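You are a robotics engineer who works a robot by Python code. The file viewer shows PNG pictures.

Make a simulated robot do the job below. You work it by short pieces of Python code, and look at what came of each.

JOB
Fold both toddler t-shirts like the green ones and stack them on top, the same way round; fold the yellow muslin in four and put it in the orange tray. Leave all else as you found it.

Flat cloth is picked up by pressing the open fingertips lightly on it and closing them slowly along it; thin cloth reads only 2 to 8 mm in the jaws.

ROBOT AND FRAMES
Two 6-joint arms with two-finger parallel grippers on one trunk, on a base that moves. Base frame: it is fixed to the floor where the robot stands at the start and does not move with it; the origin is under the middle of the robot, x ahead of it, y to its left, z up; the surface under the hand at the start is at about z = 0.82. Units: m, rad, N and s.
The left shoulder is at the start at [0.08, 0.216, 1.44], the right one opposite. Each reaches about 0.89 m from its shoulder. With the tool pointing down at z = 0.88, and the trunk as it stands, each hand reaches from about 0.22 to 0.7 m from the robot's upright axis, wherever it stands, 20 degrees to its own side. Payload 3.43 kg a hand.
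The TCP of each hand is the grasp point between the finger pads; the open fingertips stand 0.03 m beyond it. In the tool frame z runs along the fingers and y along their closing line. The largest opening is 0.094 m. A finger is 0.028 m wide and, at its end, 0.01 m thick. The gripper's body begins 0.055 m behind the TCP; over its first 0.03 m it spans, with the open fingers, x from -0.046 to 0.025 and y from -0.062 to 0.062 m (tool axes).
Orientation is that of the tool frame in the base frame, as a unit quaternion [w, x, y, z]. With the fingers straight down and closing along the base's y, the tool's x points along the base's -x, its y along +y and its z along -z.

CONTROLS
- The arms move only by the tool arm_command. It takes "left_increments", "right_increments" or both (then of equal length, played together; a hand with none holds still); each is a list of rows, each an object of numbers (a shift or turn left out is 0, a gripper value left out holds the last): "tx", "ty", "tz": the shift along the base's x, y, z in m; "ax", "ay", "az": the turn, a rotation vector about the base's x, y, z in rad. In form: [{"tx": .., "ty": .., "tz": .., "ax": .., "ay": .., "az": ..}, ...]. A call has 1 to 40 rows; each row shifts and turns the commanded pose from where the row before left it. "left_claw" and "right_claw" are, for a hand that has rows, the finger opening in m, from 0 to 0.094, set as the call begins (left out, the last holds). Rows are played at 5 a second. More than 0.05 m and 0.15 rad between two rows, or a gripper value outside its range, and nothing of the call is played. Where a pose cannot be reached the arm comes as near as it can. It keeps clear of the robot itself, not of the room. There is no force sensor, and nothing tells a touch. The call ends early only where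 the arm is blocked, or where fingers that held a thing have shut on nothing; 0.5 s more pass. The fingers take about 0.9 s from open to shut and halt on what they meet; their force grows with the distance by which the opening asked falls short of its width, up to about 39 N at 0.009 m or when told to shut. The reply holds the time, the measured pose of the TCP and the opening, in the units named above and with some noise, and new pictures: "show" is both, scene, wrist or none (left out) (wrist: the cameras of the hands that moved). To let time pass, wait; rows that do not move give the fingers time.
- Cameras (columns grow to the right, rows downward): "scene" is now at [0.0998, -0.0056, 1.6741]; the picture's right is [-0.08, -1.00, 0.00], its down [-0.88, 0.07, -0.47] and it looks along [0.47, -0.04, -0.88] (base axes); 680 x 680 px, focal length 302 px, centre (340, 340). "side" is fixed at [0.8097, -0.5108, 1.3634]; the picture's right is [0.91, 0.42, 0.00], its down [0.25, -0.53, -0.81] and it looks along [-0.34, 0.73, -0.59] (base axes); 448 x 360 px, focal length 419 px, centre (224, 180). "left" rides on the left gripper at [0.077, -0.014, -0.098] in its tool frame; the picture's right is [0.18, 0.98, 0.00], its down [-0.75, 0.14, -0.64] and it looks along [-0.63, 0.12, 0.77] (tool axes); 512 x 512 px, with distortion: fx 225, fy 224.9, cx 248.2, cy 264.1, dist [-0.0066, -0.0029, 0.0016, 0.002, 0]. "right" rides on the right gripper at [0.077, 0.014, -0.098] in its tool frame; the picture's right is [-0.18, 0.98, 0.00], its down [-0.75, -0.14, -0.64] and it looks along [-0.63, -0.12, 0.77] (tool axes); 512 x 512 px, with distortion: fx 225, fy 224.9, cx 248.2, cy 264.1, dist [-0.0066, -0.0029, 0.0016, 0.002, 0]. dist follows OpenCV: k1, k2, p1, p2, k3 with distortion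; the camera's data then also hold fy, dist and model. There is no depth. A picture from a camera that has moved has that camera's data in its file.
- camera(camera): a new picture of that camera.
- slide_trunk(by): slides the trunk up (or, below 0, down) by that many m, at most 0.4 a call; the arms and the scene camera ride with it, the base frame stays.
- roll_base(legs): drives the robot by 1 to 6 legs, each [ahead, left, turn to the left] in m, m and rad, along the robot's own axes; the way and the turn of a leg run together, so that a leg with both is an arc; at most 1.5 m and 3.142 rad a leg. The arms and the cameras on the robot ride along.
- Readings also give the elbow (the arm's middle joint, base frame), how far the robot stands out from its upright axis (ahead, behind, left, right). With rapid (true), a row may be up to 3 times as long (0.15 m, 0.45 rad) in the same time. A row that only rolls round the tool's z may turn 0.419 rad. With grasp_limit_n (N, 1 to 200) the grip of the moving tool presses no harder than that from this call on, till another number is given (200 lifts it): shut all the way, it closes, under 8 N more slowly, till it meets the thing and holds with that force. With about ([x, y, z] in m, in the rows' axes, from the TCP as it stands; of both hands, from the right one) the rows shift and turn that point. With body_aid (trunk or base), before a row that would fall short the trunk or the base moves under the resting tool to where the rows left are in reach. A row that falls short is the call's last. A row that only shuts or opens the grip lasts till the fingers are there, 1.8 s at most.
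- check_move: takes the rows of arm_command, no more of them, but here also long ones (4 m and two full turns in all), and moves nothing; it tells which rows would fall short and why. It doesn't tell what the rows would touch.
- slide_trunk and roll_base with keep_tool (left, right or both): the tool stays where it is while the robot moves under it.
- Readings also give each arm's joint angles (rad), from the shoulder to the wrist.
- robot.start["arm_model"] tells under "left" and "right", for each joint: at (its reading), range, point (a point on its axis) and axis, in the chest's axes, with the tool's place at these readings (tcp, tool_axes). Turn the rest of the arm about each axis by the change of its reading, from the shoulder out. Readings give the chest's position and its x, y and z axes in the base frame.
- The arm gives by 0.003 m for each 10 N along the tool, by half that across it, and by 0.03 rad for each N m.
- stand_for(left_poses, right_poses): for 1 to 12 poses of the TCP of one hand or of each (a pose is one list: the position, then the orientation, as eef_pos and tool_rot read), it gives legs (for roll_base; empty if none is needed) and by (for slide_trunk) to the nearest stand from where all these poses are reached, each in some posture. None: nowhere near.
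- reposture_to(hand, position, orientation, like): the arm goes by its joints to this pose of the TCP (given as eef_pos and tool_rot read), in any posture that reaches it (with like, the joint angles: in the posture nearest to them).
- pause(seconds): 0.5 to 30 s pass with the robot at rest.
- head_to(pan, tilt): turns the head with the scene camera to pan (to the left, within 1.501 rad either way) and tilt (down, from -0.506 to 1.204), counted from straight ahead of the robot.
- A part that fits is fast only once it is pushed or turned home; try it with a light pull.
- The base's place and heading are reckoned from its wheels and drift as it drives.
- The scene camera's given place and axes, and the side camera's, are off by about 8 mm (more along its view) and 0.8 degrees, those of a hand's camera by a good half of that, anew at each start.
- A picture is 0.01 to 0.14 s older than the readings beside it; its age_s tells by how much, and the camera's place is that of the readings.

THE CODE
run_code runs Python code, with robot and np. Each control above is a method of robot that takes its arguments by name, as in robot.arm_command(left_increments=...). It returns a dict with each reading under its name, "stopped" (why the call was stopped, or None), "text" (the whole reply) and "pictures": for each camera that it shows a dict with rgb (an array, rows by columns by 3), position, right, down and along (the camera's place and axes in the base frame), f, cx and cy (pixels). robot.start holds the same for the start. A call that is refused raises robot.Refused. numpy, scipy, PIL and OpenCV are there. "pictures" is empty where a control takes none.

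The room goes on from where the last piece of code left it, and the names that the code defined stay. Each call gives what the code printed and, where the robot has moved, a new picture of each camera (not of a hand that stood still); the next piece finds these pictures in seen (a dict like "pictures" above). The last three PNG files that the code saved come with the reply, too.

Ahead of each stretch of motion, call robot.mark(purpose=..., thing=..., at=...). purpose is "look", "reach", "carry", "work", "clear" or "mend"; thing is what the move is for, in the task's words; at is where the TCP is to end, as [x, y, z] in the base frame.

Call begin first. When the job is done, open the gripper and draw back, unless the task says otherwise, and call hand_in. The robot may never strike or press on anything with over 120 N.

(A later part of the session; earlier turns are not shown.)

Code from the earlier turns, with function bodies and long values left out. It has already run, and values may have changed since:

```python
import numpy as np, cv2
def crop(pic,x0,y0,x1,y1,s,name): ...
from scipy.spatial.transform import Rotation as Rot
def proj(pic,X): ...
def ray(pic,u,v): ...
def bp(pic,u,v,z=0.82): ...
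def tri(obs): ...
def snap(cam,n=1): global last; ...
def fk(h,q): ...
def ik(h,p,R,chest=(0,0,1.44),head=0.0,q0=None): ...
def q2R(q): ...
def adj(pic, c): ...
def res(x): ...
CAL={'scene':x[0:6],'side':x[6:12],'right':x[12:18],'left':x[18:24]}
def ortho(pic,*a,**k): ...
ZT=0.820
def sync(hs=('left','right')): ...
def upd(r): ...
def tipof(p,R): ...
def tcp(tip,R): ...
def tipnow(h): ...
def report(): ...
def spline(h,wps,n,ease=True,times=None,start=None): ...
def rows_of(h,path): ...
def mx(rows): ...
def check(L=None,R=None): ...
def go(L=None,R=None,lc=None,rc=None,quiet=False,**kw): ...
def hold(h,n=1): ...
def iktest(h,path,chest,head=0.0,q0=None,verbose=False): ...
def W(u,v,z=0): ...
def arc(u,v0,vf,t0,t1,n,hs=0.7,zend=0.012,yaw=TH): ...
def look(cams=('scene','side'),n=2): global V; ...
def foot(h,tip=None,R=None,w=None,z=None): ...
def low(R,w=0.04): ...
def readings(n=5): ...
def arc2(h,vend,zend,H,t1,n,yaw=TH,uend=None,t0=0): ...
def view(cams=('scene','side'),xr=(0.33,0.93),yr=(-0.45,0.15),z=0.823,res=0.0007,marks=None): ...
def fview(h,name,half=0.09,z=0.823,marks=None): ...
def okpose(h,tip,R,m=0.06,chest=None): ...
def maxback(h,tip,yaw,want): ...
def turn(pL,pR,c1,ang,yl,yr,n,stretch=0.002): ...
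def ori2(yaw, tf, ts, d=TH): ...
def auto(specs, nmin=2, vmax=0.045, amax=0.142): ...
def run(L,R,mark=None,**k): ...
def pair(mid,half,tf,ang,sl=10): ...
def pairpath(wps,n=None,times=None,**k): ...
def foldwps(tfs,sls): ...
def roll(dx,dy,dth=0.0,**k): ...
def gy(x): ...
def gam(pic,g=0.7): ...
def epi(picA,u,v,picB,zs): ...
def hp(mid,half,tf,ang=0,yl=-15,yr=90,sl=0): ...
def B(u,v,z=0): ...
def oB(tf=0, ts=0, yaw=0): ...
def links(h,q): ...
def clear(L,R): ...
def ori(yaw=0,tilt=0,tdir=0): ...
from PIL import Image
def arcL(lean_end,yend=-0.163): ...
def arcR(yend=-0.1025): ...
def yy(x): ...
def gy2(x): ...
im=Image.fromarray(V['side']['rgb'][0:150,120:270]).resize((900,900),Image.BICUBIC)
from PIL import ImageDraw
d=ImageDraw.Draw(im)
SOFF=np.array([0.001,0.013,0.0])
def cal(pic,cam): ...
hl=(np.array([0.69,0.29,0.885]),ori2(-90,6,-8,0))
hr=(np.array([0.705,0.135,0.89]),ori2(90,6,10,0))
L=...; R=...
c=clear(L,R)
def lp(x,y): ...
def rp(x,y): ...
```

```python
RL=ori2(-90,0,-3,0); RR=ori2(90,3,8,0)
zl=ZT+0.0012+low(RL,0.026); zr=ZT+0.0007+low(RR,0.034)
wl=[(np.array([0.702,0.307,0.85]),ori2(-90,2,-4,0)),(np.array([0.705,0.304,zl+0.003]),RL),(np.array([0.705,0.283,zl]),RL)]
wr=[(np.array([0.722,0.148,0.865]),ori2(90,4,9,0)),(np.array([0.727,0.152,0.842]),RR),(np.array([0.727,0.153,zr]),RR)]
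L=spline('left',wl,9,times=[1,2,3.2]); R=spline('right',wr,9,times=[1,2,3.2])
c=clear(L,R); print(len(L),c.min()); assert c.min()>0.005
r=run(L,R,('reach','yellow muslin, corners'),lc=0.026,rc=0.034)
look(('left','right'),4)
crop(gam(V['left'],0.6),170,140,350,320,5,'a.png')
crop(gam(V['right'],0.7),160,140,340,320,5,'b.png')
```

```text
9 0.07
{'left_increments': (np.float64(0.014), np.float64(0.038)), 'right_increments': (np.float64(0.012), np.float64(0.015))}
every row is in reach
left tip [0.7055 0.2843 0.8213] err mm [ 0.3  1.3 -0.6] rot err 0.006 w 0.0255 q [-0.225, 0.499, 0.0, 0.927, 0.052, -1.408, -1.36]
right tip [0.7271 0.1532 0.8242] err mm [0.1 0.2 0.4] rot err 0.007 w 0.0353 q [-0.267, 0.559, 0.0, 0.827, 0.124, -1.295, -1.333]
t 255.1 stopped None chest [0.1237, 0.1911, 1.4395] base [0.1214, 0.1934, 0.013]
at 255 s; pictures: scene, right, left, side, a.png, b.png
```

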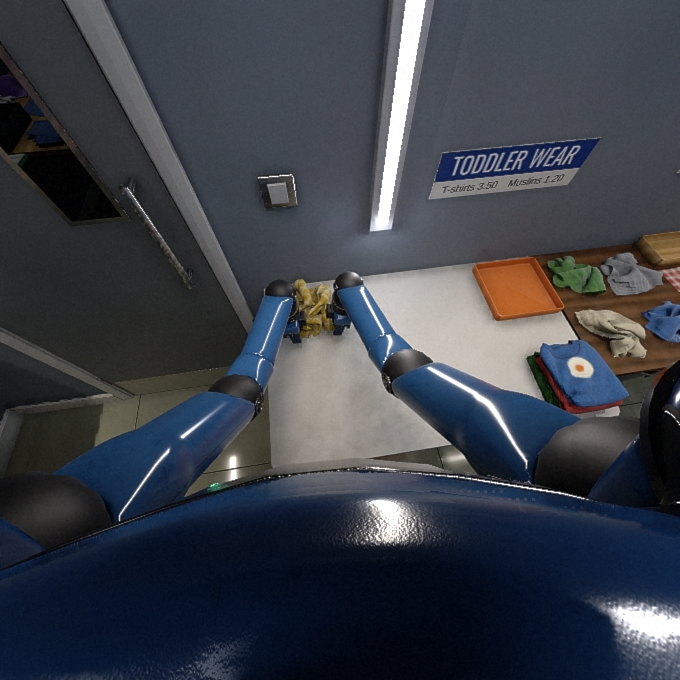

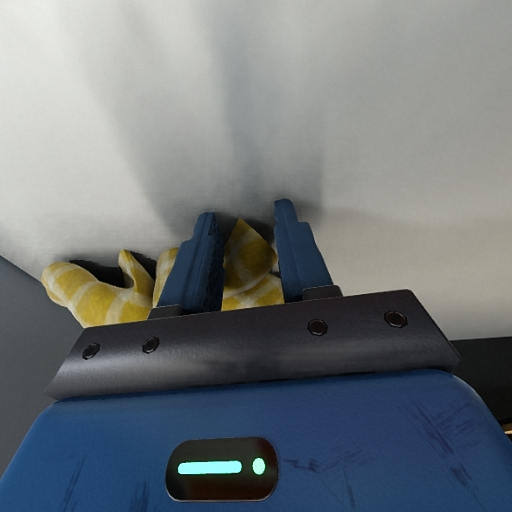

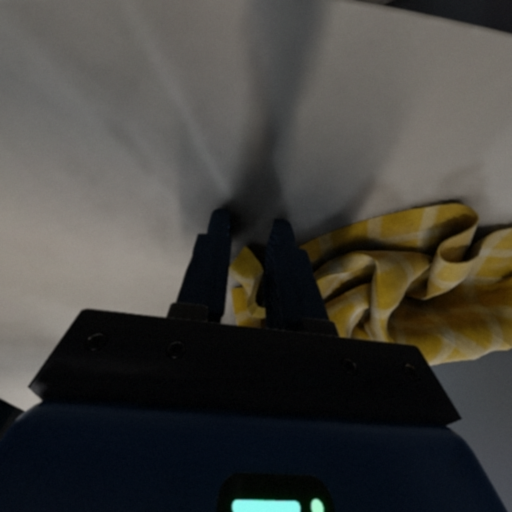

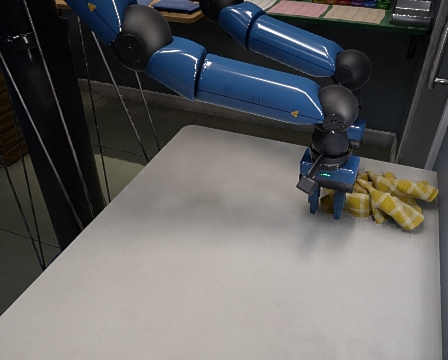

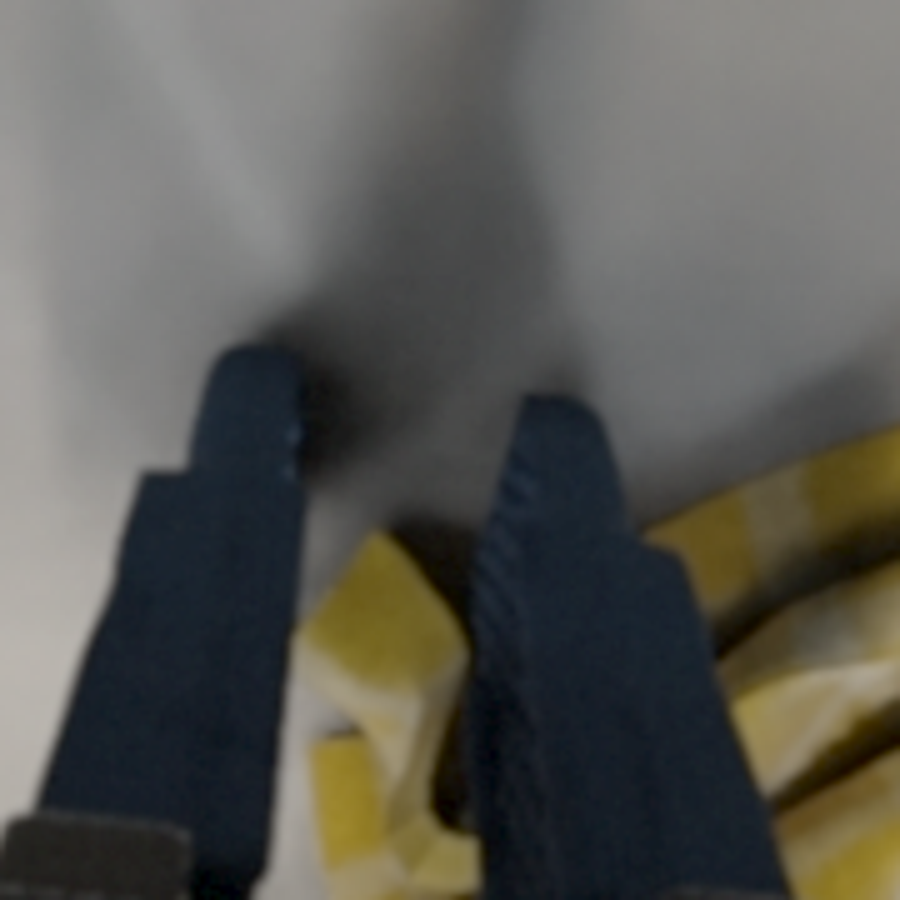

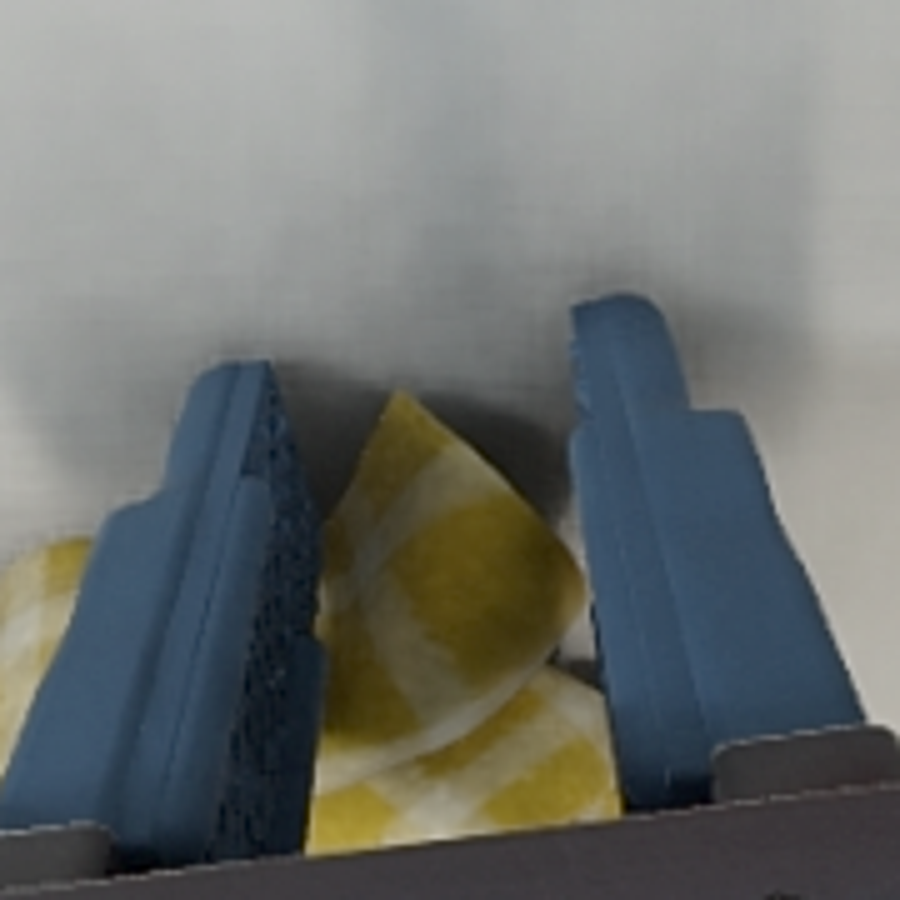

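```python
ortho(gam(V['left'],0.55),'a.png',xr=(0.66,0.76),yr=(0.22,0.32),z=0.822,res=0.00014,grid=0.01,marks=foot('left'))
ortho(gam(V['right'],0.7),'b.png',xr=(0.68,0.78),yr=(0.11,0.21),z=0.823,res=0.00014,grid=0.01,marks=foot('right'))
```

```text
at 255 s; pictures: a.png, b.png
```

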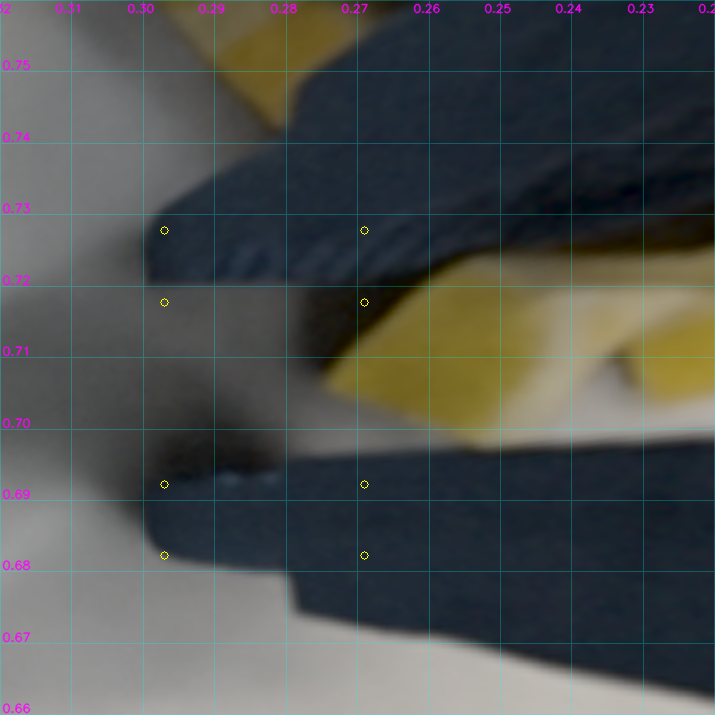

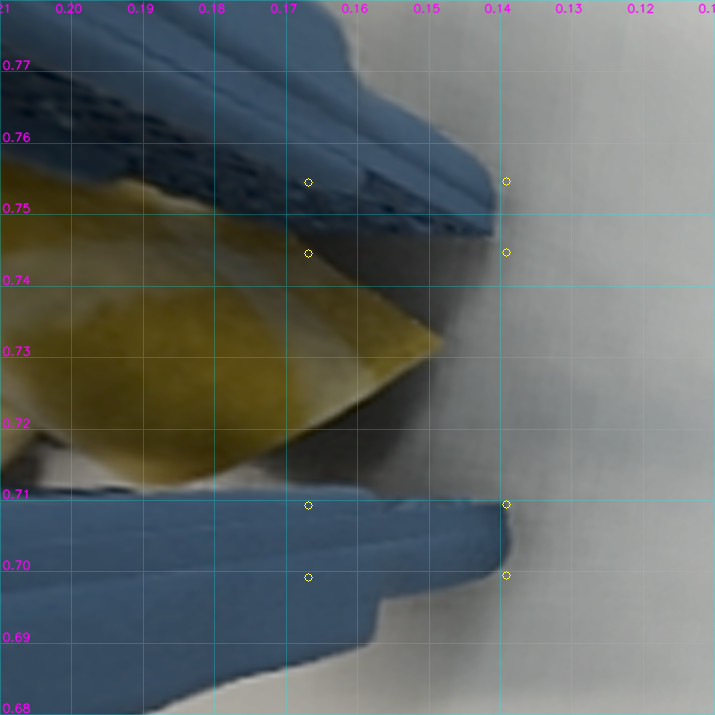

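```python
look(('left','scene','side'),8)
crop(gam(V['left'],0.5),200,215,330,335,7,'a.png')
for uv in [(246,246.5),(263,268),(231,266),(254,312),(260,304),(298,247),(233,288)]:
    print(uv,[np.round(bp(V['left'],*uv,z),3).tolist() for z in (0.822,0.835,0.848)])
crop(gam(V['scene'],0.8),280,290,340,350,12,'b.png')
print(V['left']['position'])
```

```text
(246, 246.5) [[0.707, 0.274, 0.822], [0.705, 0.285, 0.835], [0.703, 0.295, 0.848]]
(263, 268) [[0.723, 0.257, 0.822], [0.719, 0.269, 0.835], [0.716, 0.281, 0.848]]
(231, 266) [[0.699, 0.254, 0.822], [0.698, 0.267, 0.835], [0.697, 0.279, 0.848]]
(254, 312) [[0.727, 0.201, 0.822], [0.723, 0.219, 0.835], [0.719, 0.237, 0.848]]
(260, 304) [[0.73, 0.213, 0.822], [0.726, 0.23, 0.835], [0.722, 0.247, 0.848]]
(298, 247) [[0.742, 0.281, 0.822], [0.736, 0.29, 0.835], [0.731, 0.3, 0.848]]
(233, 288) [[0.704, 0.23, 0.822], [0.702, 0.245, 0.835], [0.701, 0.26, 0.848]]
[0.69048592 0.3691594  0.94301673]
at 255 s; pictures: a.png, b.png
```

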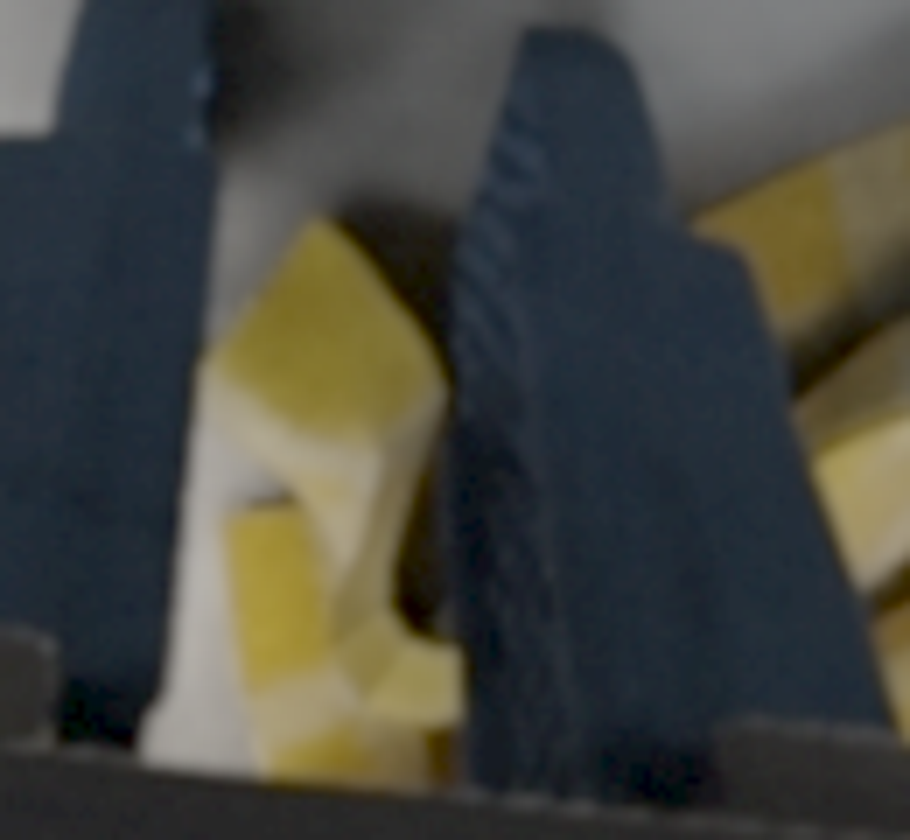

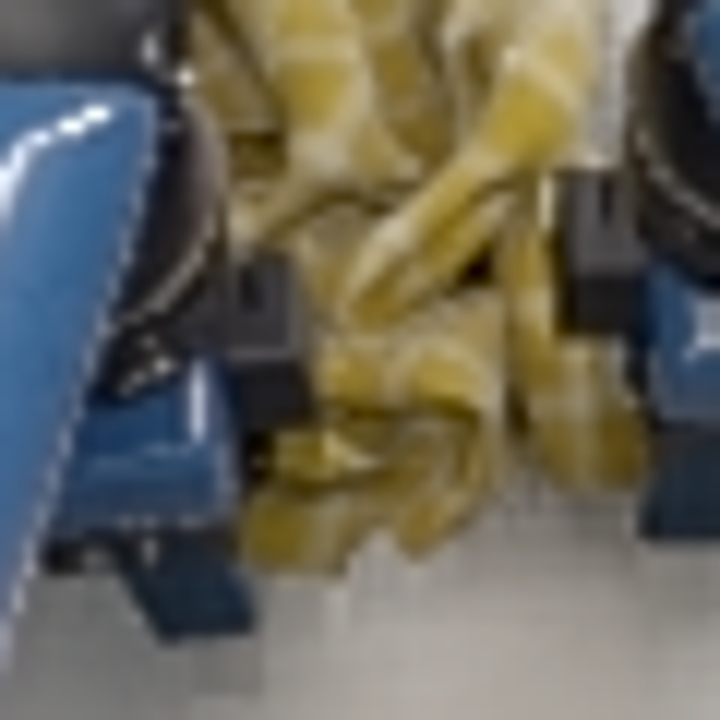

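```python
L=spline('left',[(np.array([0.708,0.259,zl]),RL)],5)
R=spline('right',[(np.array([0.728,0.157,zr]),RR),(np.array([0.728,0.157,zr]),RR)],5,times=[1,5])
c=clear(L,R); print(c.min()); assert c.min()>0.005
r=run(L,R,('reach','yellow muslin, corners'),rc=0.0)
look(('left','right'),6)
crop(gam(V['left'],0.5),190,195,330,335,6,'a.png')
crop(gam(V['right'],0.7),160,140,340,320,5,'b.png')
ortho(gam(V['left'],0.55),'c.png',xr=(0.66,0.76),yr=(0.20,0.30),z=0.822,res=0.00014,grid=0.01,marks=foot('left'))
```

```text
0.042
{'left_increments': (np.float64(0.006), np.float64(0.0)), 'right_increments': (np.float64(0.004), np.float64(0.0))}
every row is in reach
left tip [0.7087 0.2604 0.8217] err mm [ 0.5  1.4 -0.2] rot err 0.006 w 0.0255 q [-0.269, 0.536, 0.0, 0.866, 0.052, -1.382, -1.316]
right tip [0.7279 0.1576 0.8241] err mm [-0.1  0.6  0.3] rot err 0.007 w 0.0019 q [-0.276, 0.569, 0.0, 0.808, 0.124, -1.286, -1.326]
t 256.7 stopped None chest [0.1236, 0.1912, 1.4395] base [0.1214, 0.1934, 0.013]
at 257 s; pictures: scene, right, left, side, a.png, b.png, c.png
```

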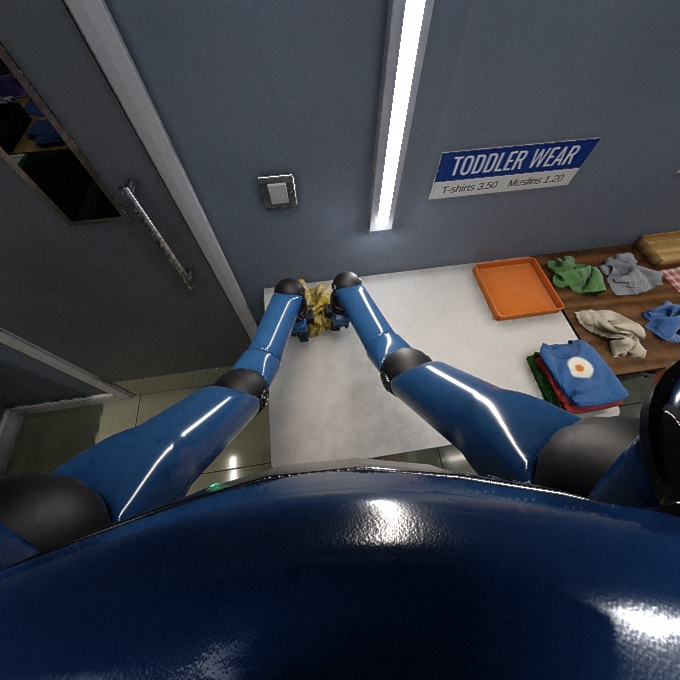

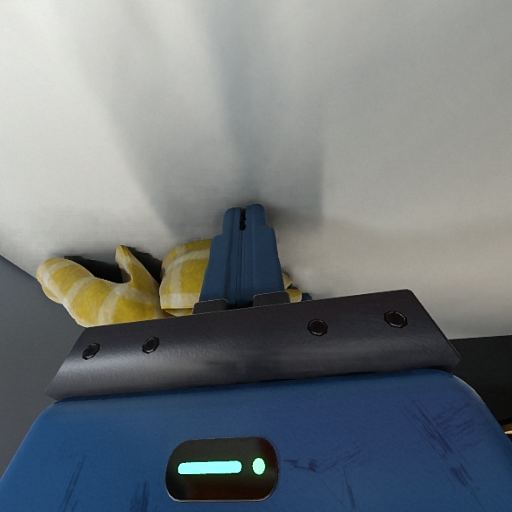

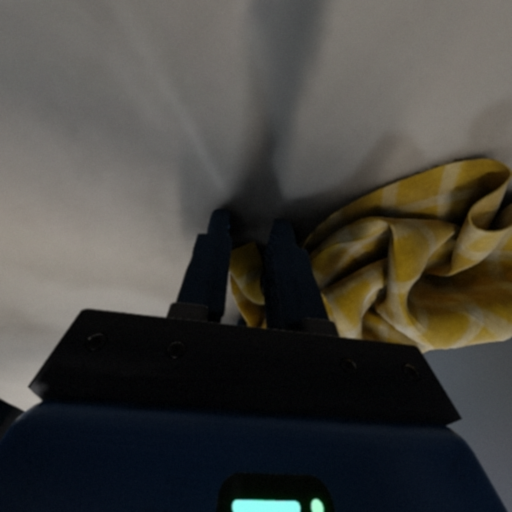

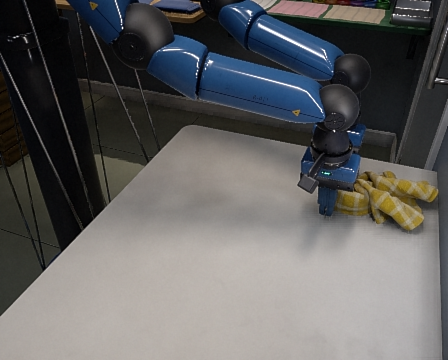

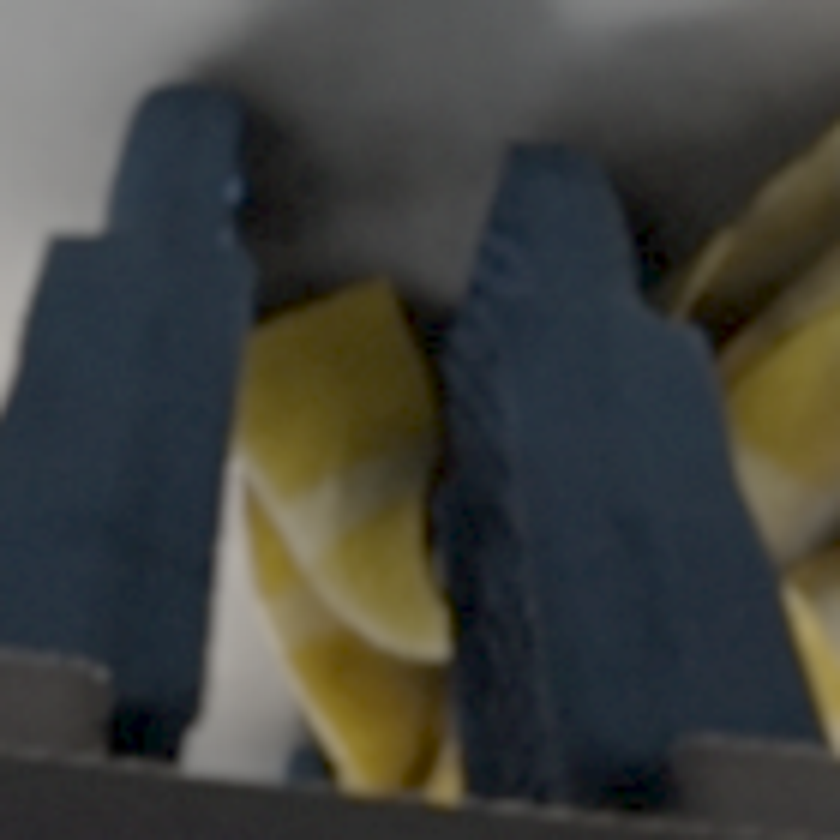

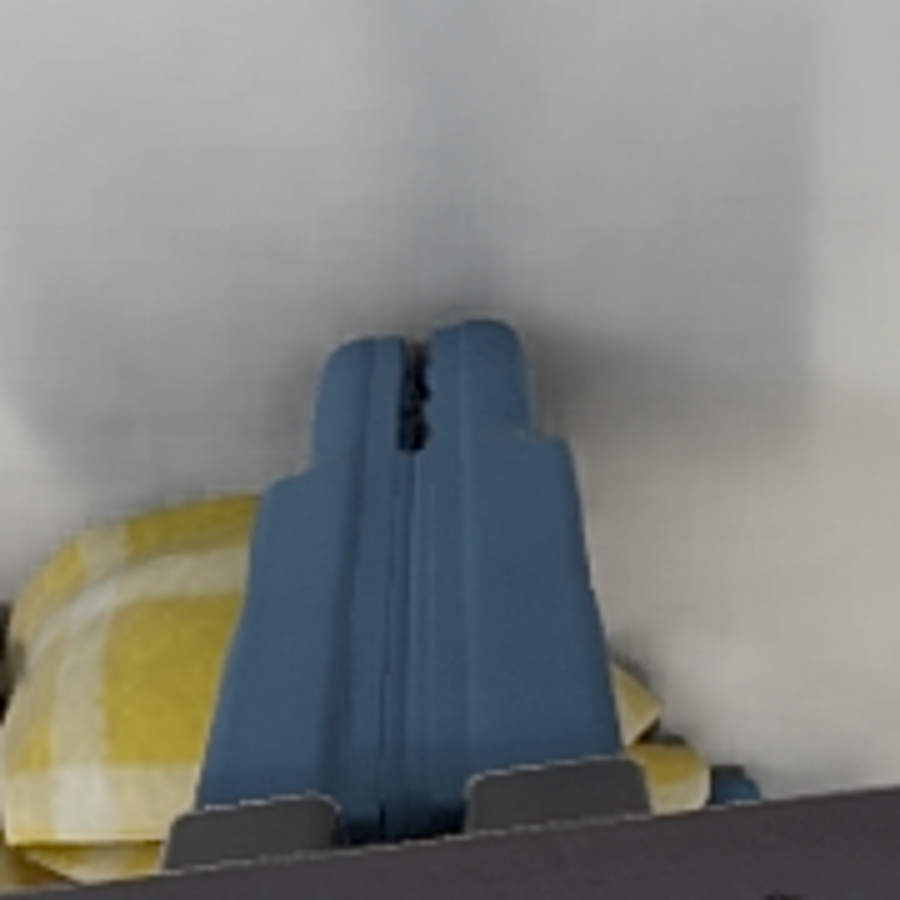

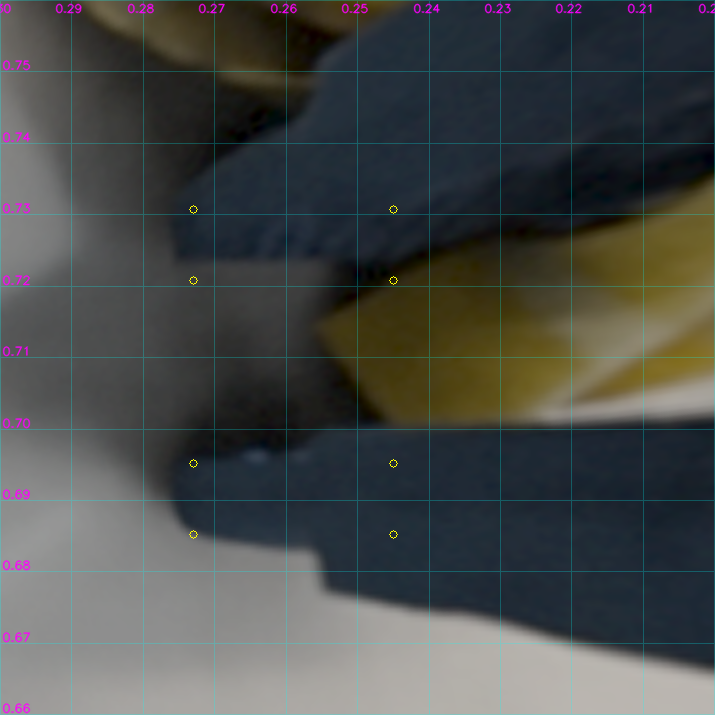

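```python
L=spline('left',[(np.array([0.712,0.255,zl-0.0005]),RL)],5,ease=False)
r=run(L,None,None,lc=0.0)
look(('left',),6)
crop(gam(V['left'],0.5),190,175,350,335,5,'a.png')
```

```text
{'left_increments': (np.float64(0.001), np.float64(0.0))}
every row is in reach
left tip [0.712  0.2558 0.8213] err mm [-0.1  0.8 -0.1] rot err 0.006 w 0.0 q [-0.276, 0.557, 0.0, 0.827, 0.052, -1.367, -1.319]
right tip [0.7285 0.1575 0.8241] err mm [0.5 0.5 0.3] rot err 0.007 w 0.0019 q [-0.274, 0.572, 0.0, 0.803, 0.124, -1.285, -1.326]
t 258.1 stopped None chest [0.1236, 0.1912, 1.4395] base [0.1214, 0.1934, 0.013]
at 258 s; pictures: scene, left, side, a.png
```

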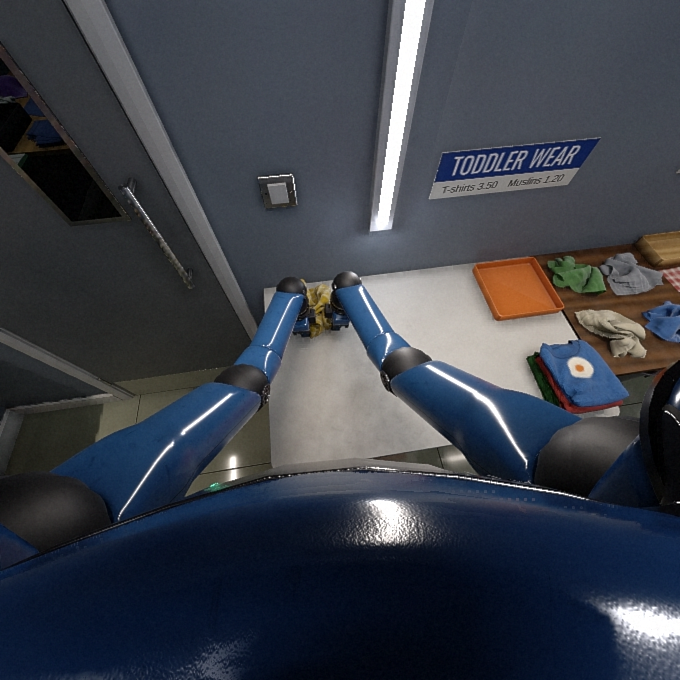

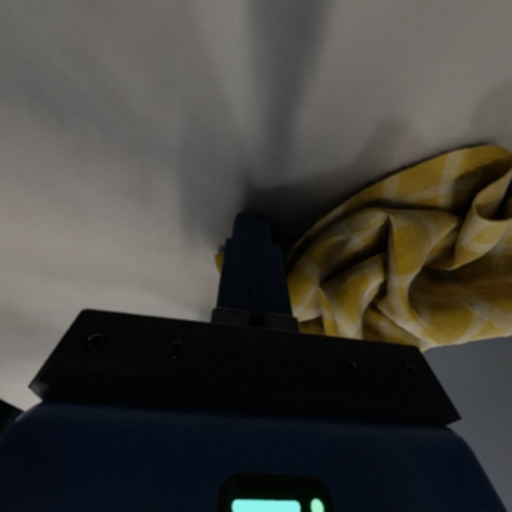

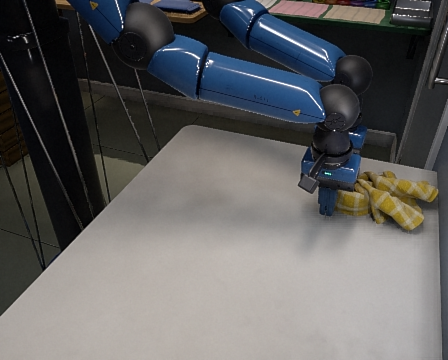

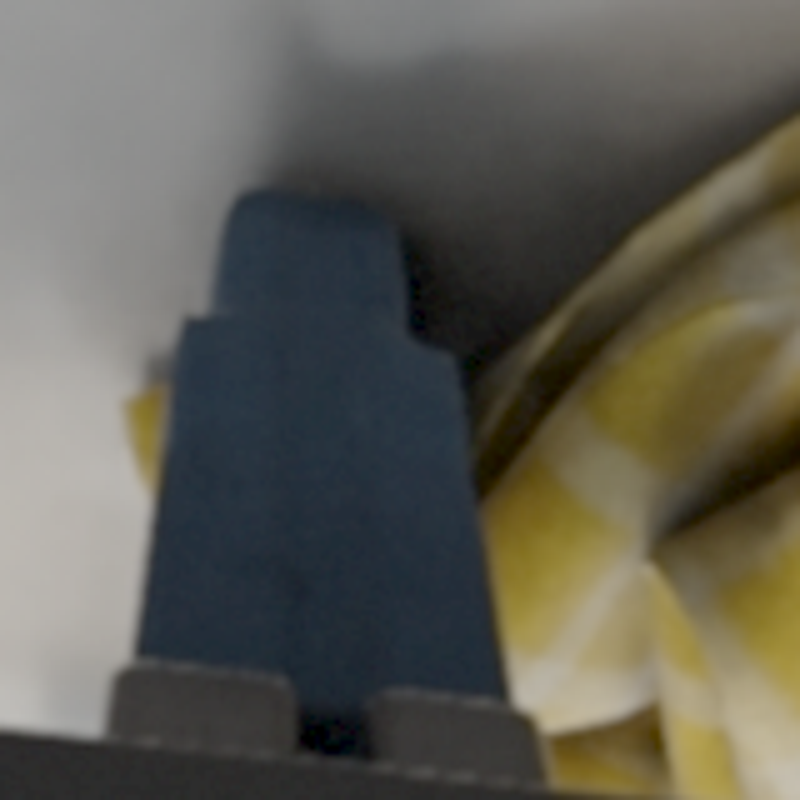

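```python
wl=[(np.array([0.708,0.268,0.835]),RL),(np.array([0.695,0.29,0.875]),ori2(-90,4,-6,0)),(np.array([0.68,0.295,0.90]),ori2(-90,7,-8,0))]
wr=[(np.array([0.72,0.15,0.86]),ori2(90,7,8,0)),(np.array([0.685,0.11,0.95]),ori2(90,18,10,0)),(np.array([0.63,0.05,1.04]),ori2(90,29,10,0))]
L,R=auto({'left':(wl,[1,2.5,4]),'right':(wr,[1,2.5,4])},nmin=10)
c=clear(L,R); print(len(L),c.min()); assert c.min()>0.005
r=run(L,R,('mend','yellow muslin, draw out the second corner','right'),lc=0.035)
look(('scene','side','left','right'),4)
crop(gam(V['side'],0.9),200,40,448,280,4,'a.png')
crop(gam(V['left'],0.6),130,110,470,400,3,'b.png')
```

```text
10 0.042
{'left_increments': (np.float64(0.018), np.float64(0.029)), 'right_increments': (np.float64(0.039), np.float64(0.065))}
every row is in reach
left tip [0.6808 0.2961 0.8991] err mm [ 0.7  1.1 -0.9] rot err 0.002 w 0.035 q [-0.182, 0.288, 0.0, 1.485, 0.117, -1.627, -1.389]
right tip [0.6296 0.0503 1.0402] err mm [-0.4  0.3  0.3] rot err 0.005 w 0.0019 q [-0.096, 0.009, 0.0, 2.222, 0.124, -1.71, -1.464]
t 260.7 stopped None chest [0.1239, 0.1912, 1.4395] base [0.1214, 0.1934, 0.013]
at 261 s; pictures: scene, right, left, side, a.png, b.png
```

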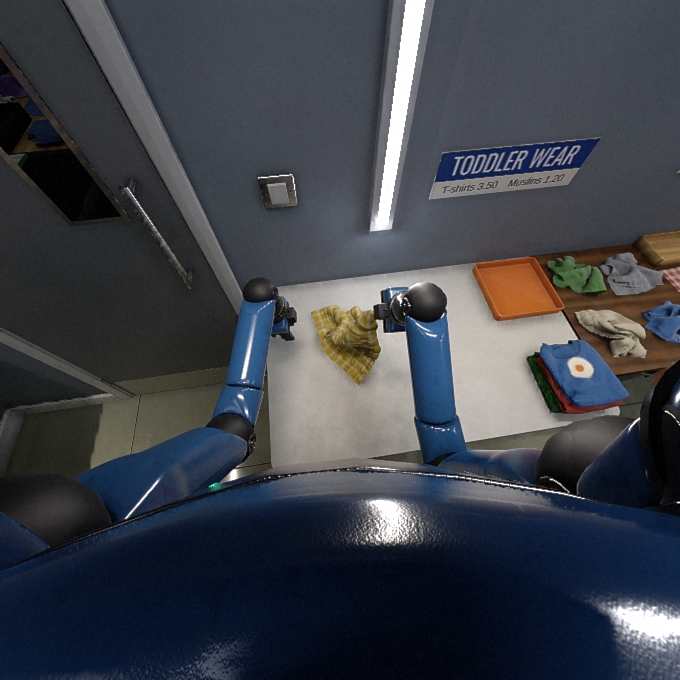

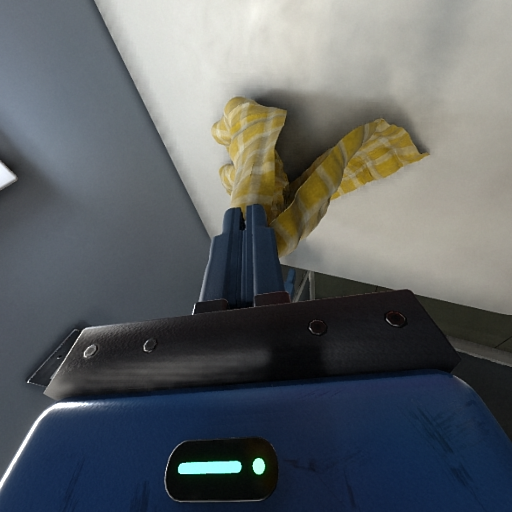

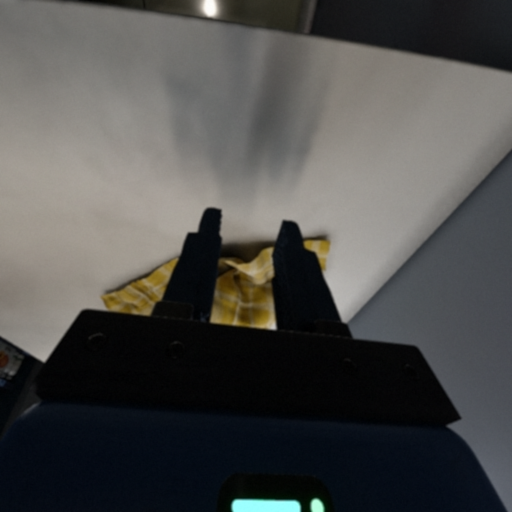

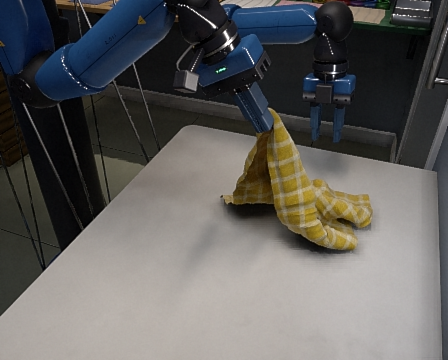

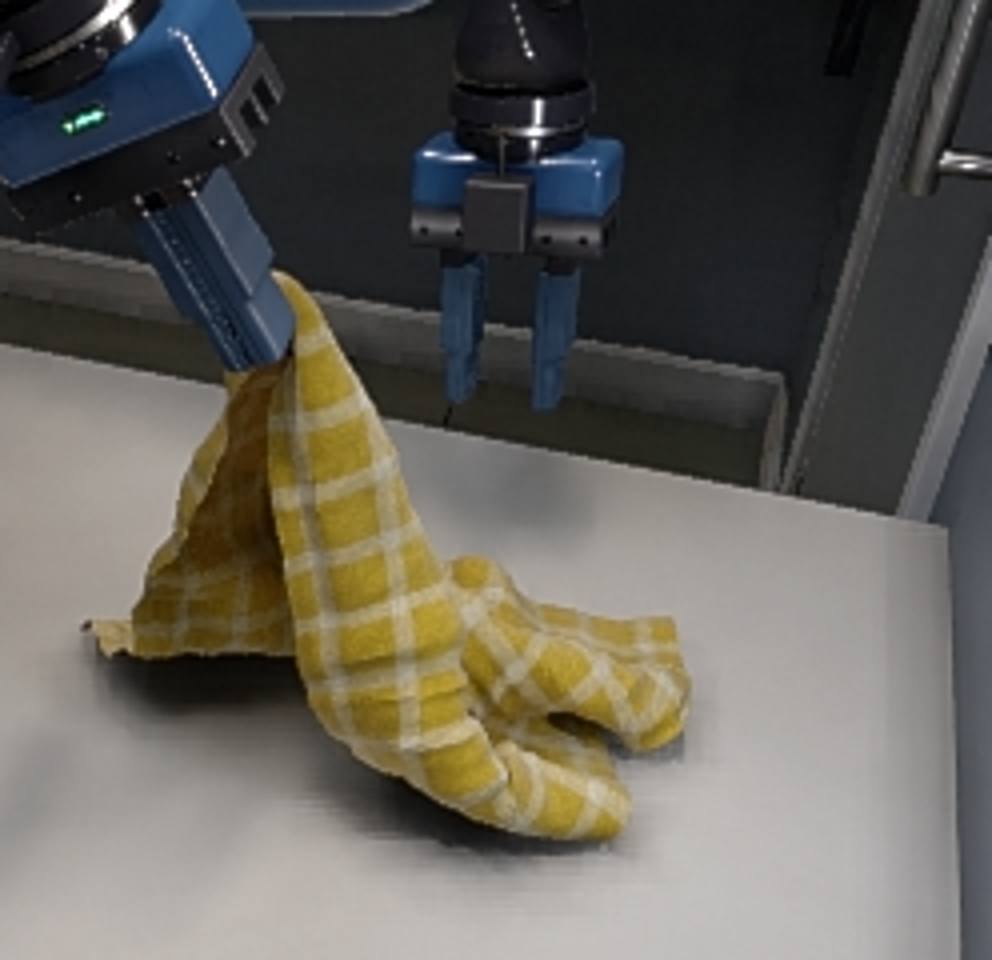

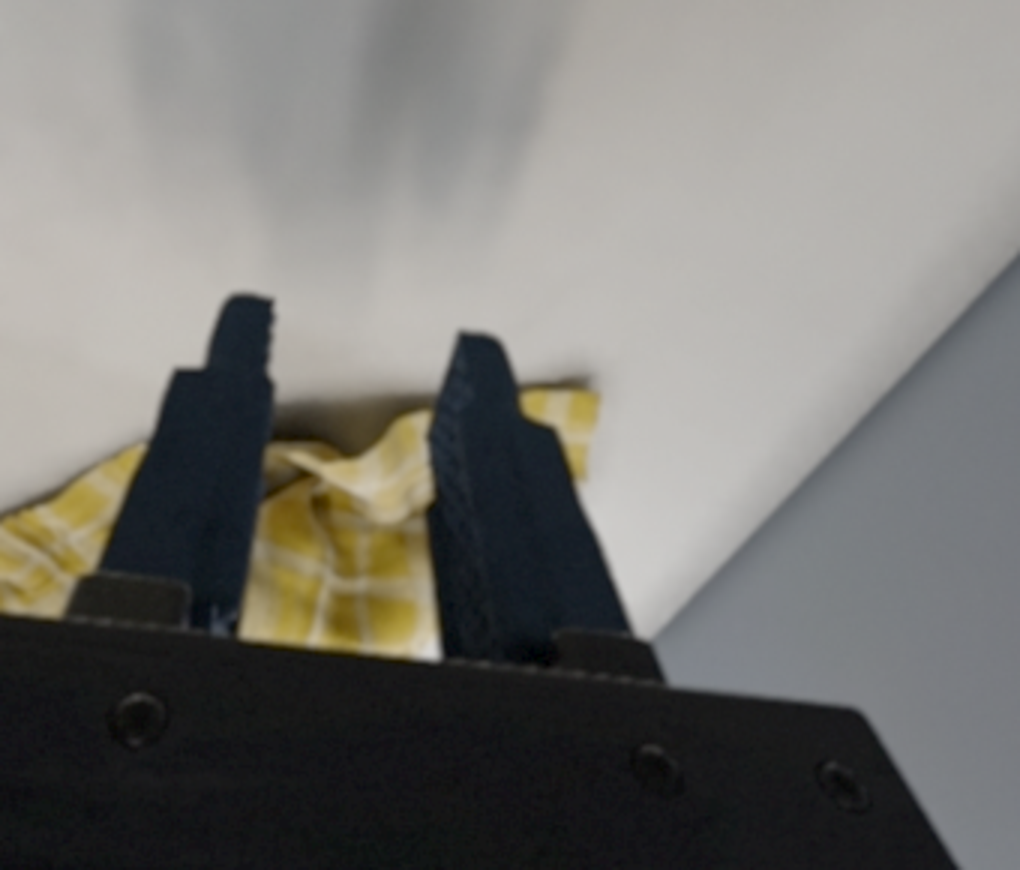

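```python
crop(gam(V['right'],0.8),320,95,450,215,7,'a.png')
crop(gam(V['scene'],0.9),300,295,400,395,9,'b.png')
crop(gam(V['left'],0.6),90,240,200,330,8,'c.png')
print(tri([(V['right'],429,154),(V['left'],102,296),(V['side'],221,196),(V['scene'],358,384)]))
print(tri([(V['right'],383,119),(V['side'],233,199)]))
print('FL',tri([(V['left'],329,240),(V['side'],368.5,195),(V['scene'],311,313)]))
```

```text
(array([0.52432903, 0.10508599, 0.82637179]), [0.0021119295389220834, 0.002167123020713532, 0.0029212114918154594, 0.0014968759492947972])
(array([0.57584256, 0.05110231, 0.87550414]), [0.0013147562168752875, 0.0013147562168753335])
FL (array([0.79569048, 0.23537381, 0.82568949]), [0.0017968172816277947, 0.003012252666480288, 0.00450205774862095])
at 261 s; pictures: a.png, b.png, c.png
```

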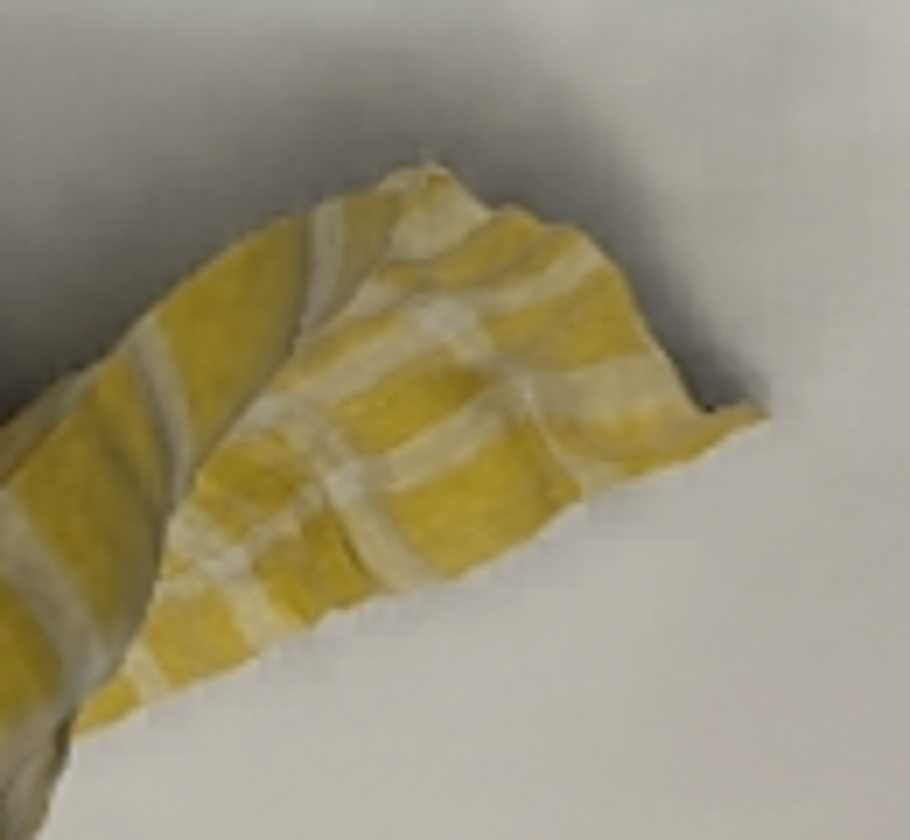

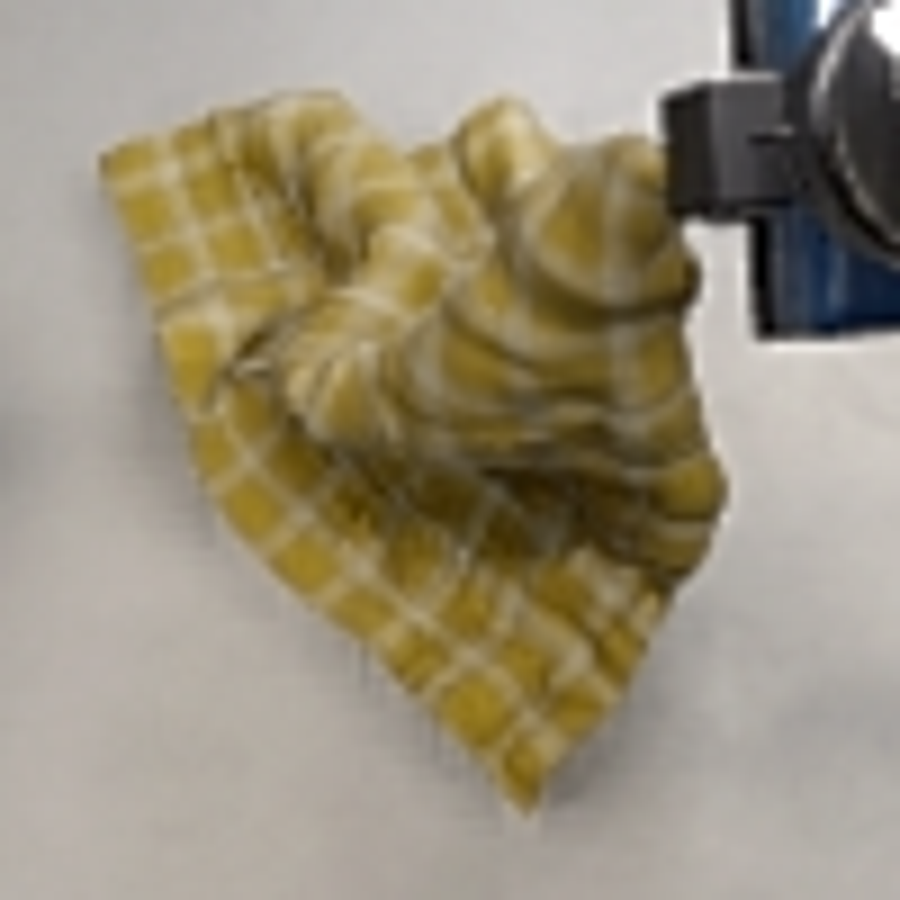

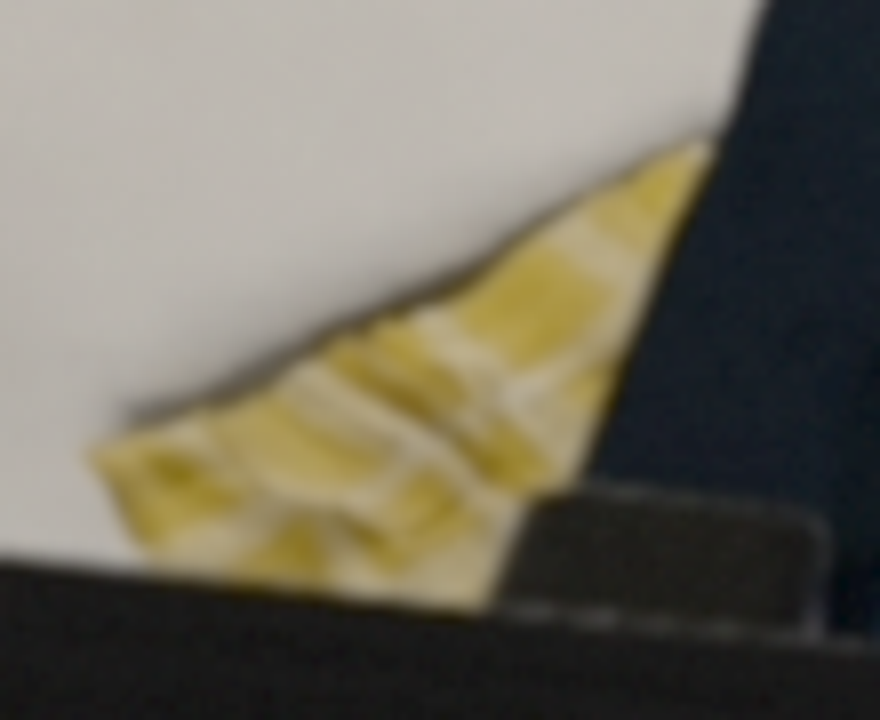

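```python
RL=Rot.from_euler('z',20,degrees=True).as_matrix()@ori2(-90,0,-10,0)
zl=ZT+0.0003+low(RL,0.036); g=np.array([0.5445,0.1105,zl])
wl=[(np.array([0.58,0.21,0.885]),Rot.from_euler('z',12,degrees=True).as_matrix()@ori2(-90,3,-11,0)),(g+[-0.003,0.008,0.035],RL),(g,RL)]
L,R=auto({'left':(wl,None)},nmin=9)
c=clear(L,None); print(len(L),c); assert c.min()>0.005
r=run(L,None,('reach','yellow muslin, second corner'),lc=0.036)
look(('left','right'),4)
ortho(gam(V['left'],0.6),'a.png',xr=(0.49,0.61),yr=(0.05,0.17),z=0.823,res=0.00017,grid=0.01,marks=foot('left'))
crop(gam(V['right'],0.8),320,95,470,235,6,'b.png')
```

```text
9 [0.196 0.181 0.162 0.139 0.109 0.07  0.042 0.034 0.039]
{'left_increments': (np.float64(0.043), np.float64(0.06))}
every row is in reach
left tip [0.5451 0.1117 0.8234] err mm [0.6 1.2 0.6] rot err 0.001 w 0.035 q [-0.672, 0.176, 0.0, 1.401, 0.094, -1.428, -0.564]
right tip [0.6294 0.0506 1.0405] err mm [-0.6  0.6  0.5] rot err 0.004 w 0.0019 q [-0.098, 0.009, 0.0, 2.222, 0.124, -1.71, -1.464]
t 263.1 stopped None chest [0.1232, 0.1912, 1.4396] base [0.1215, 0.1935, 0.013]
at 263 s; pictures: scene, left, side, a.png, b.png
```

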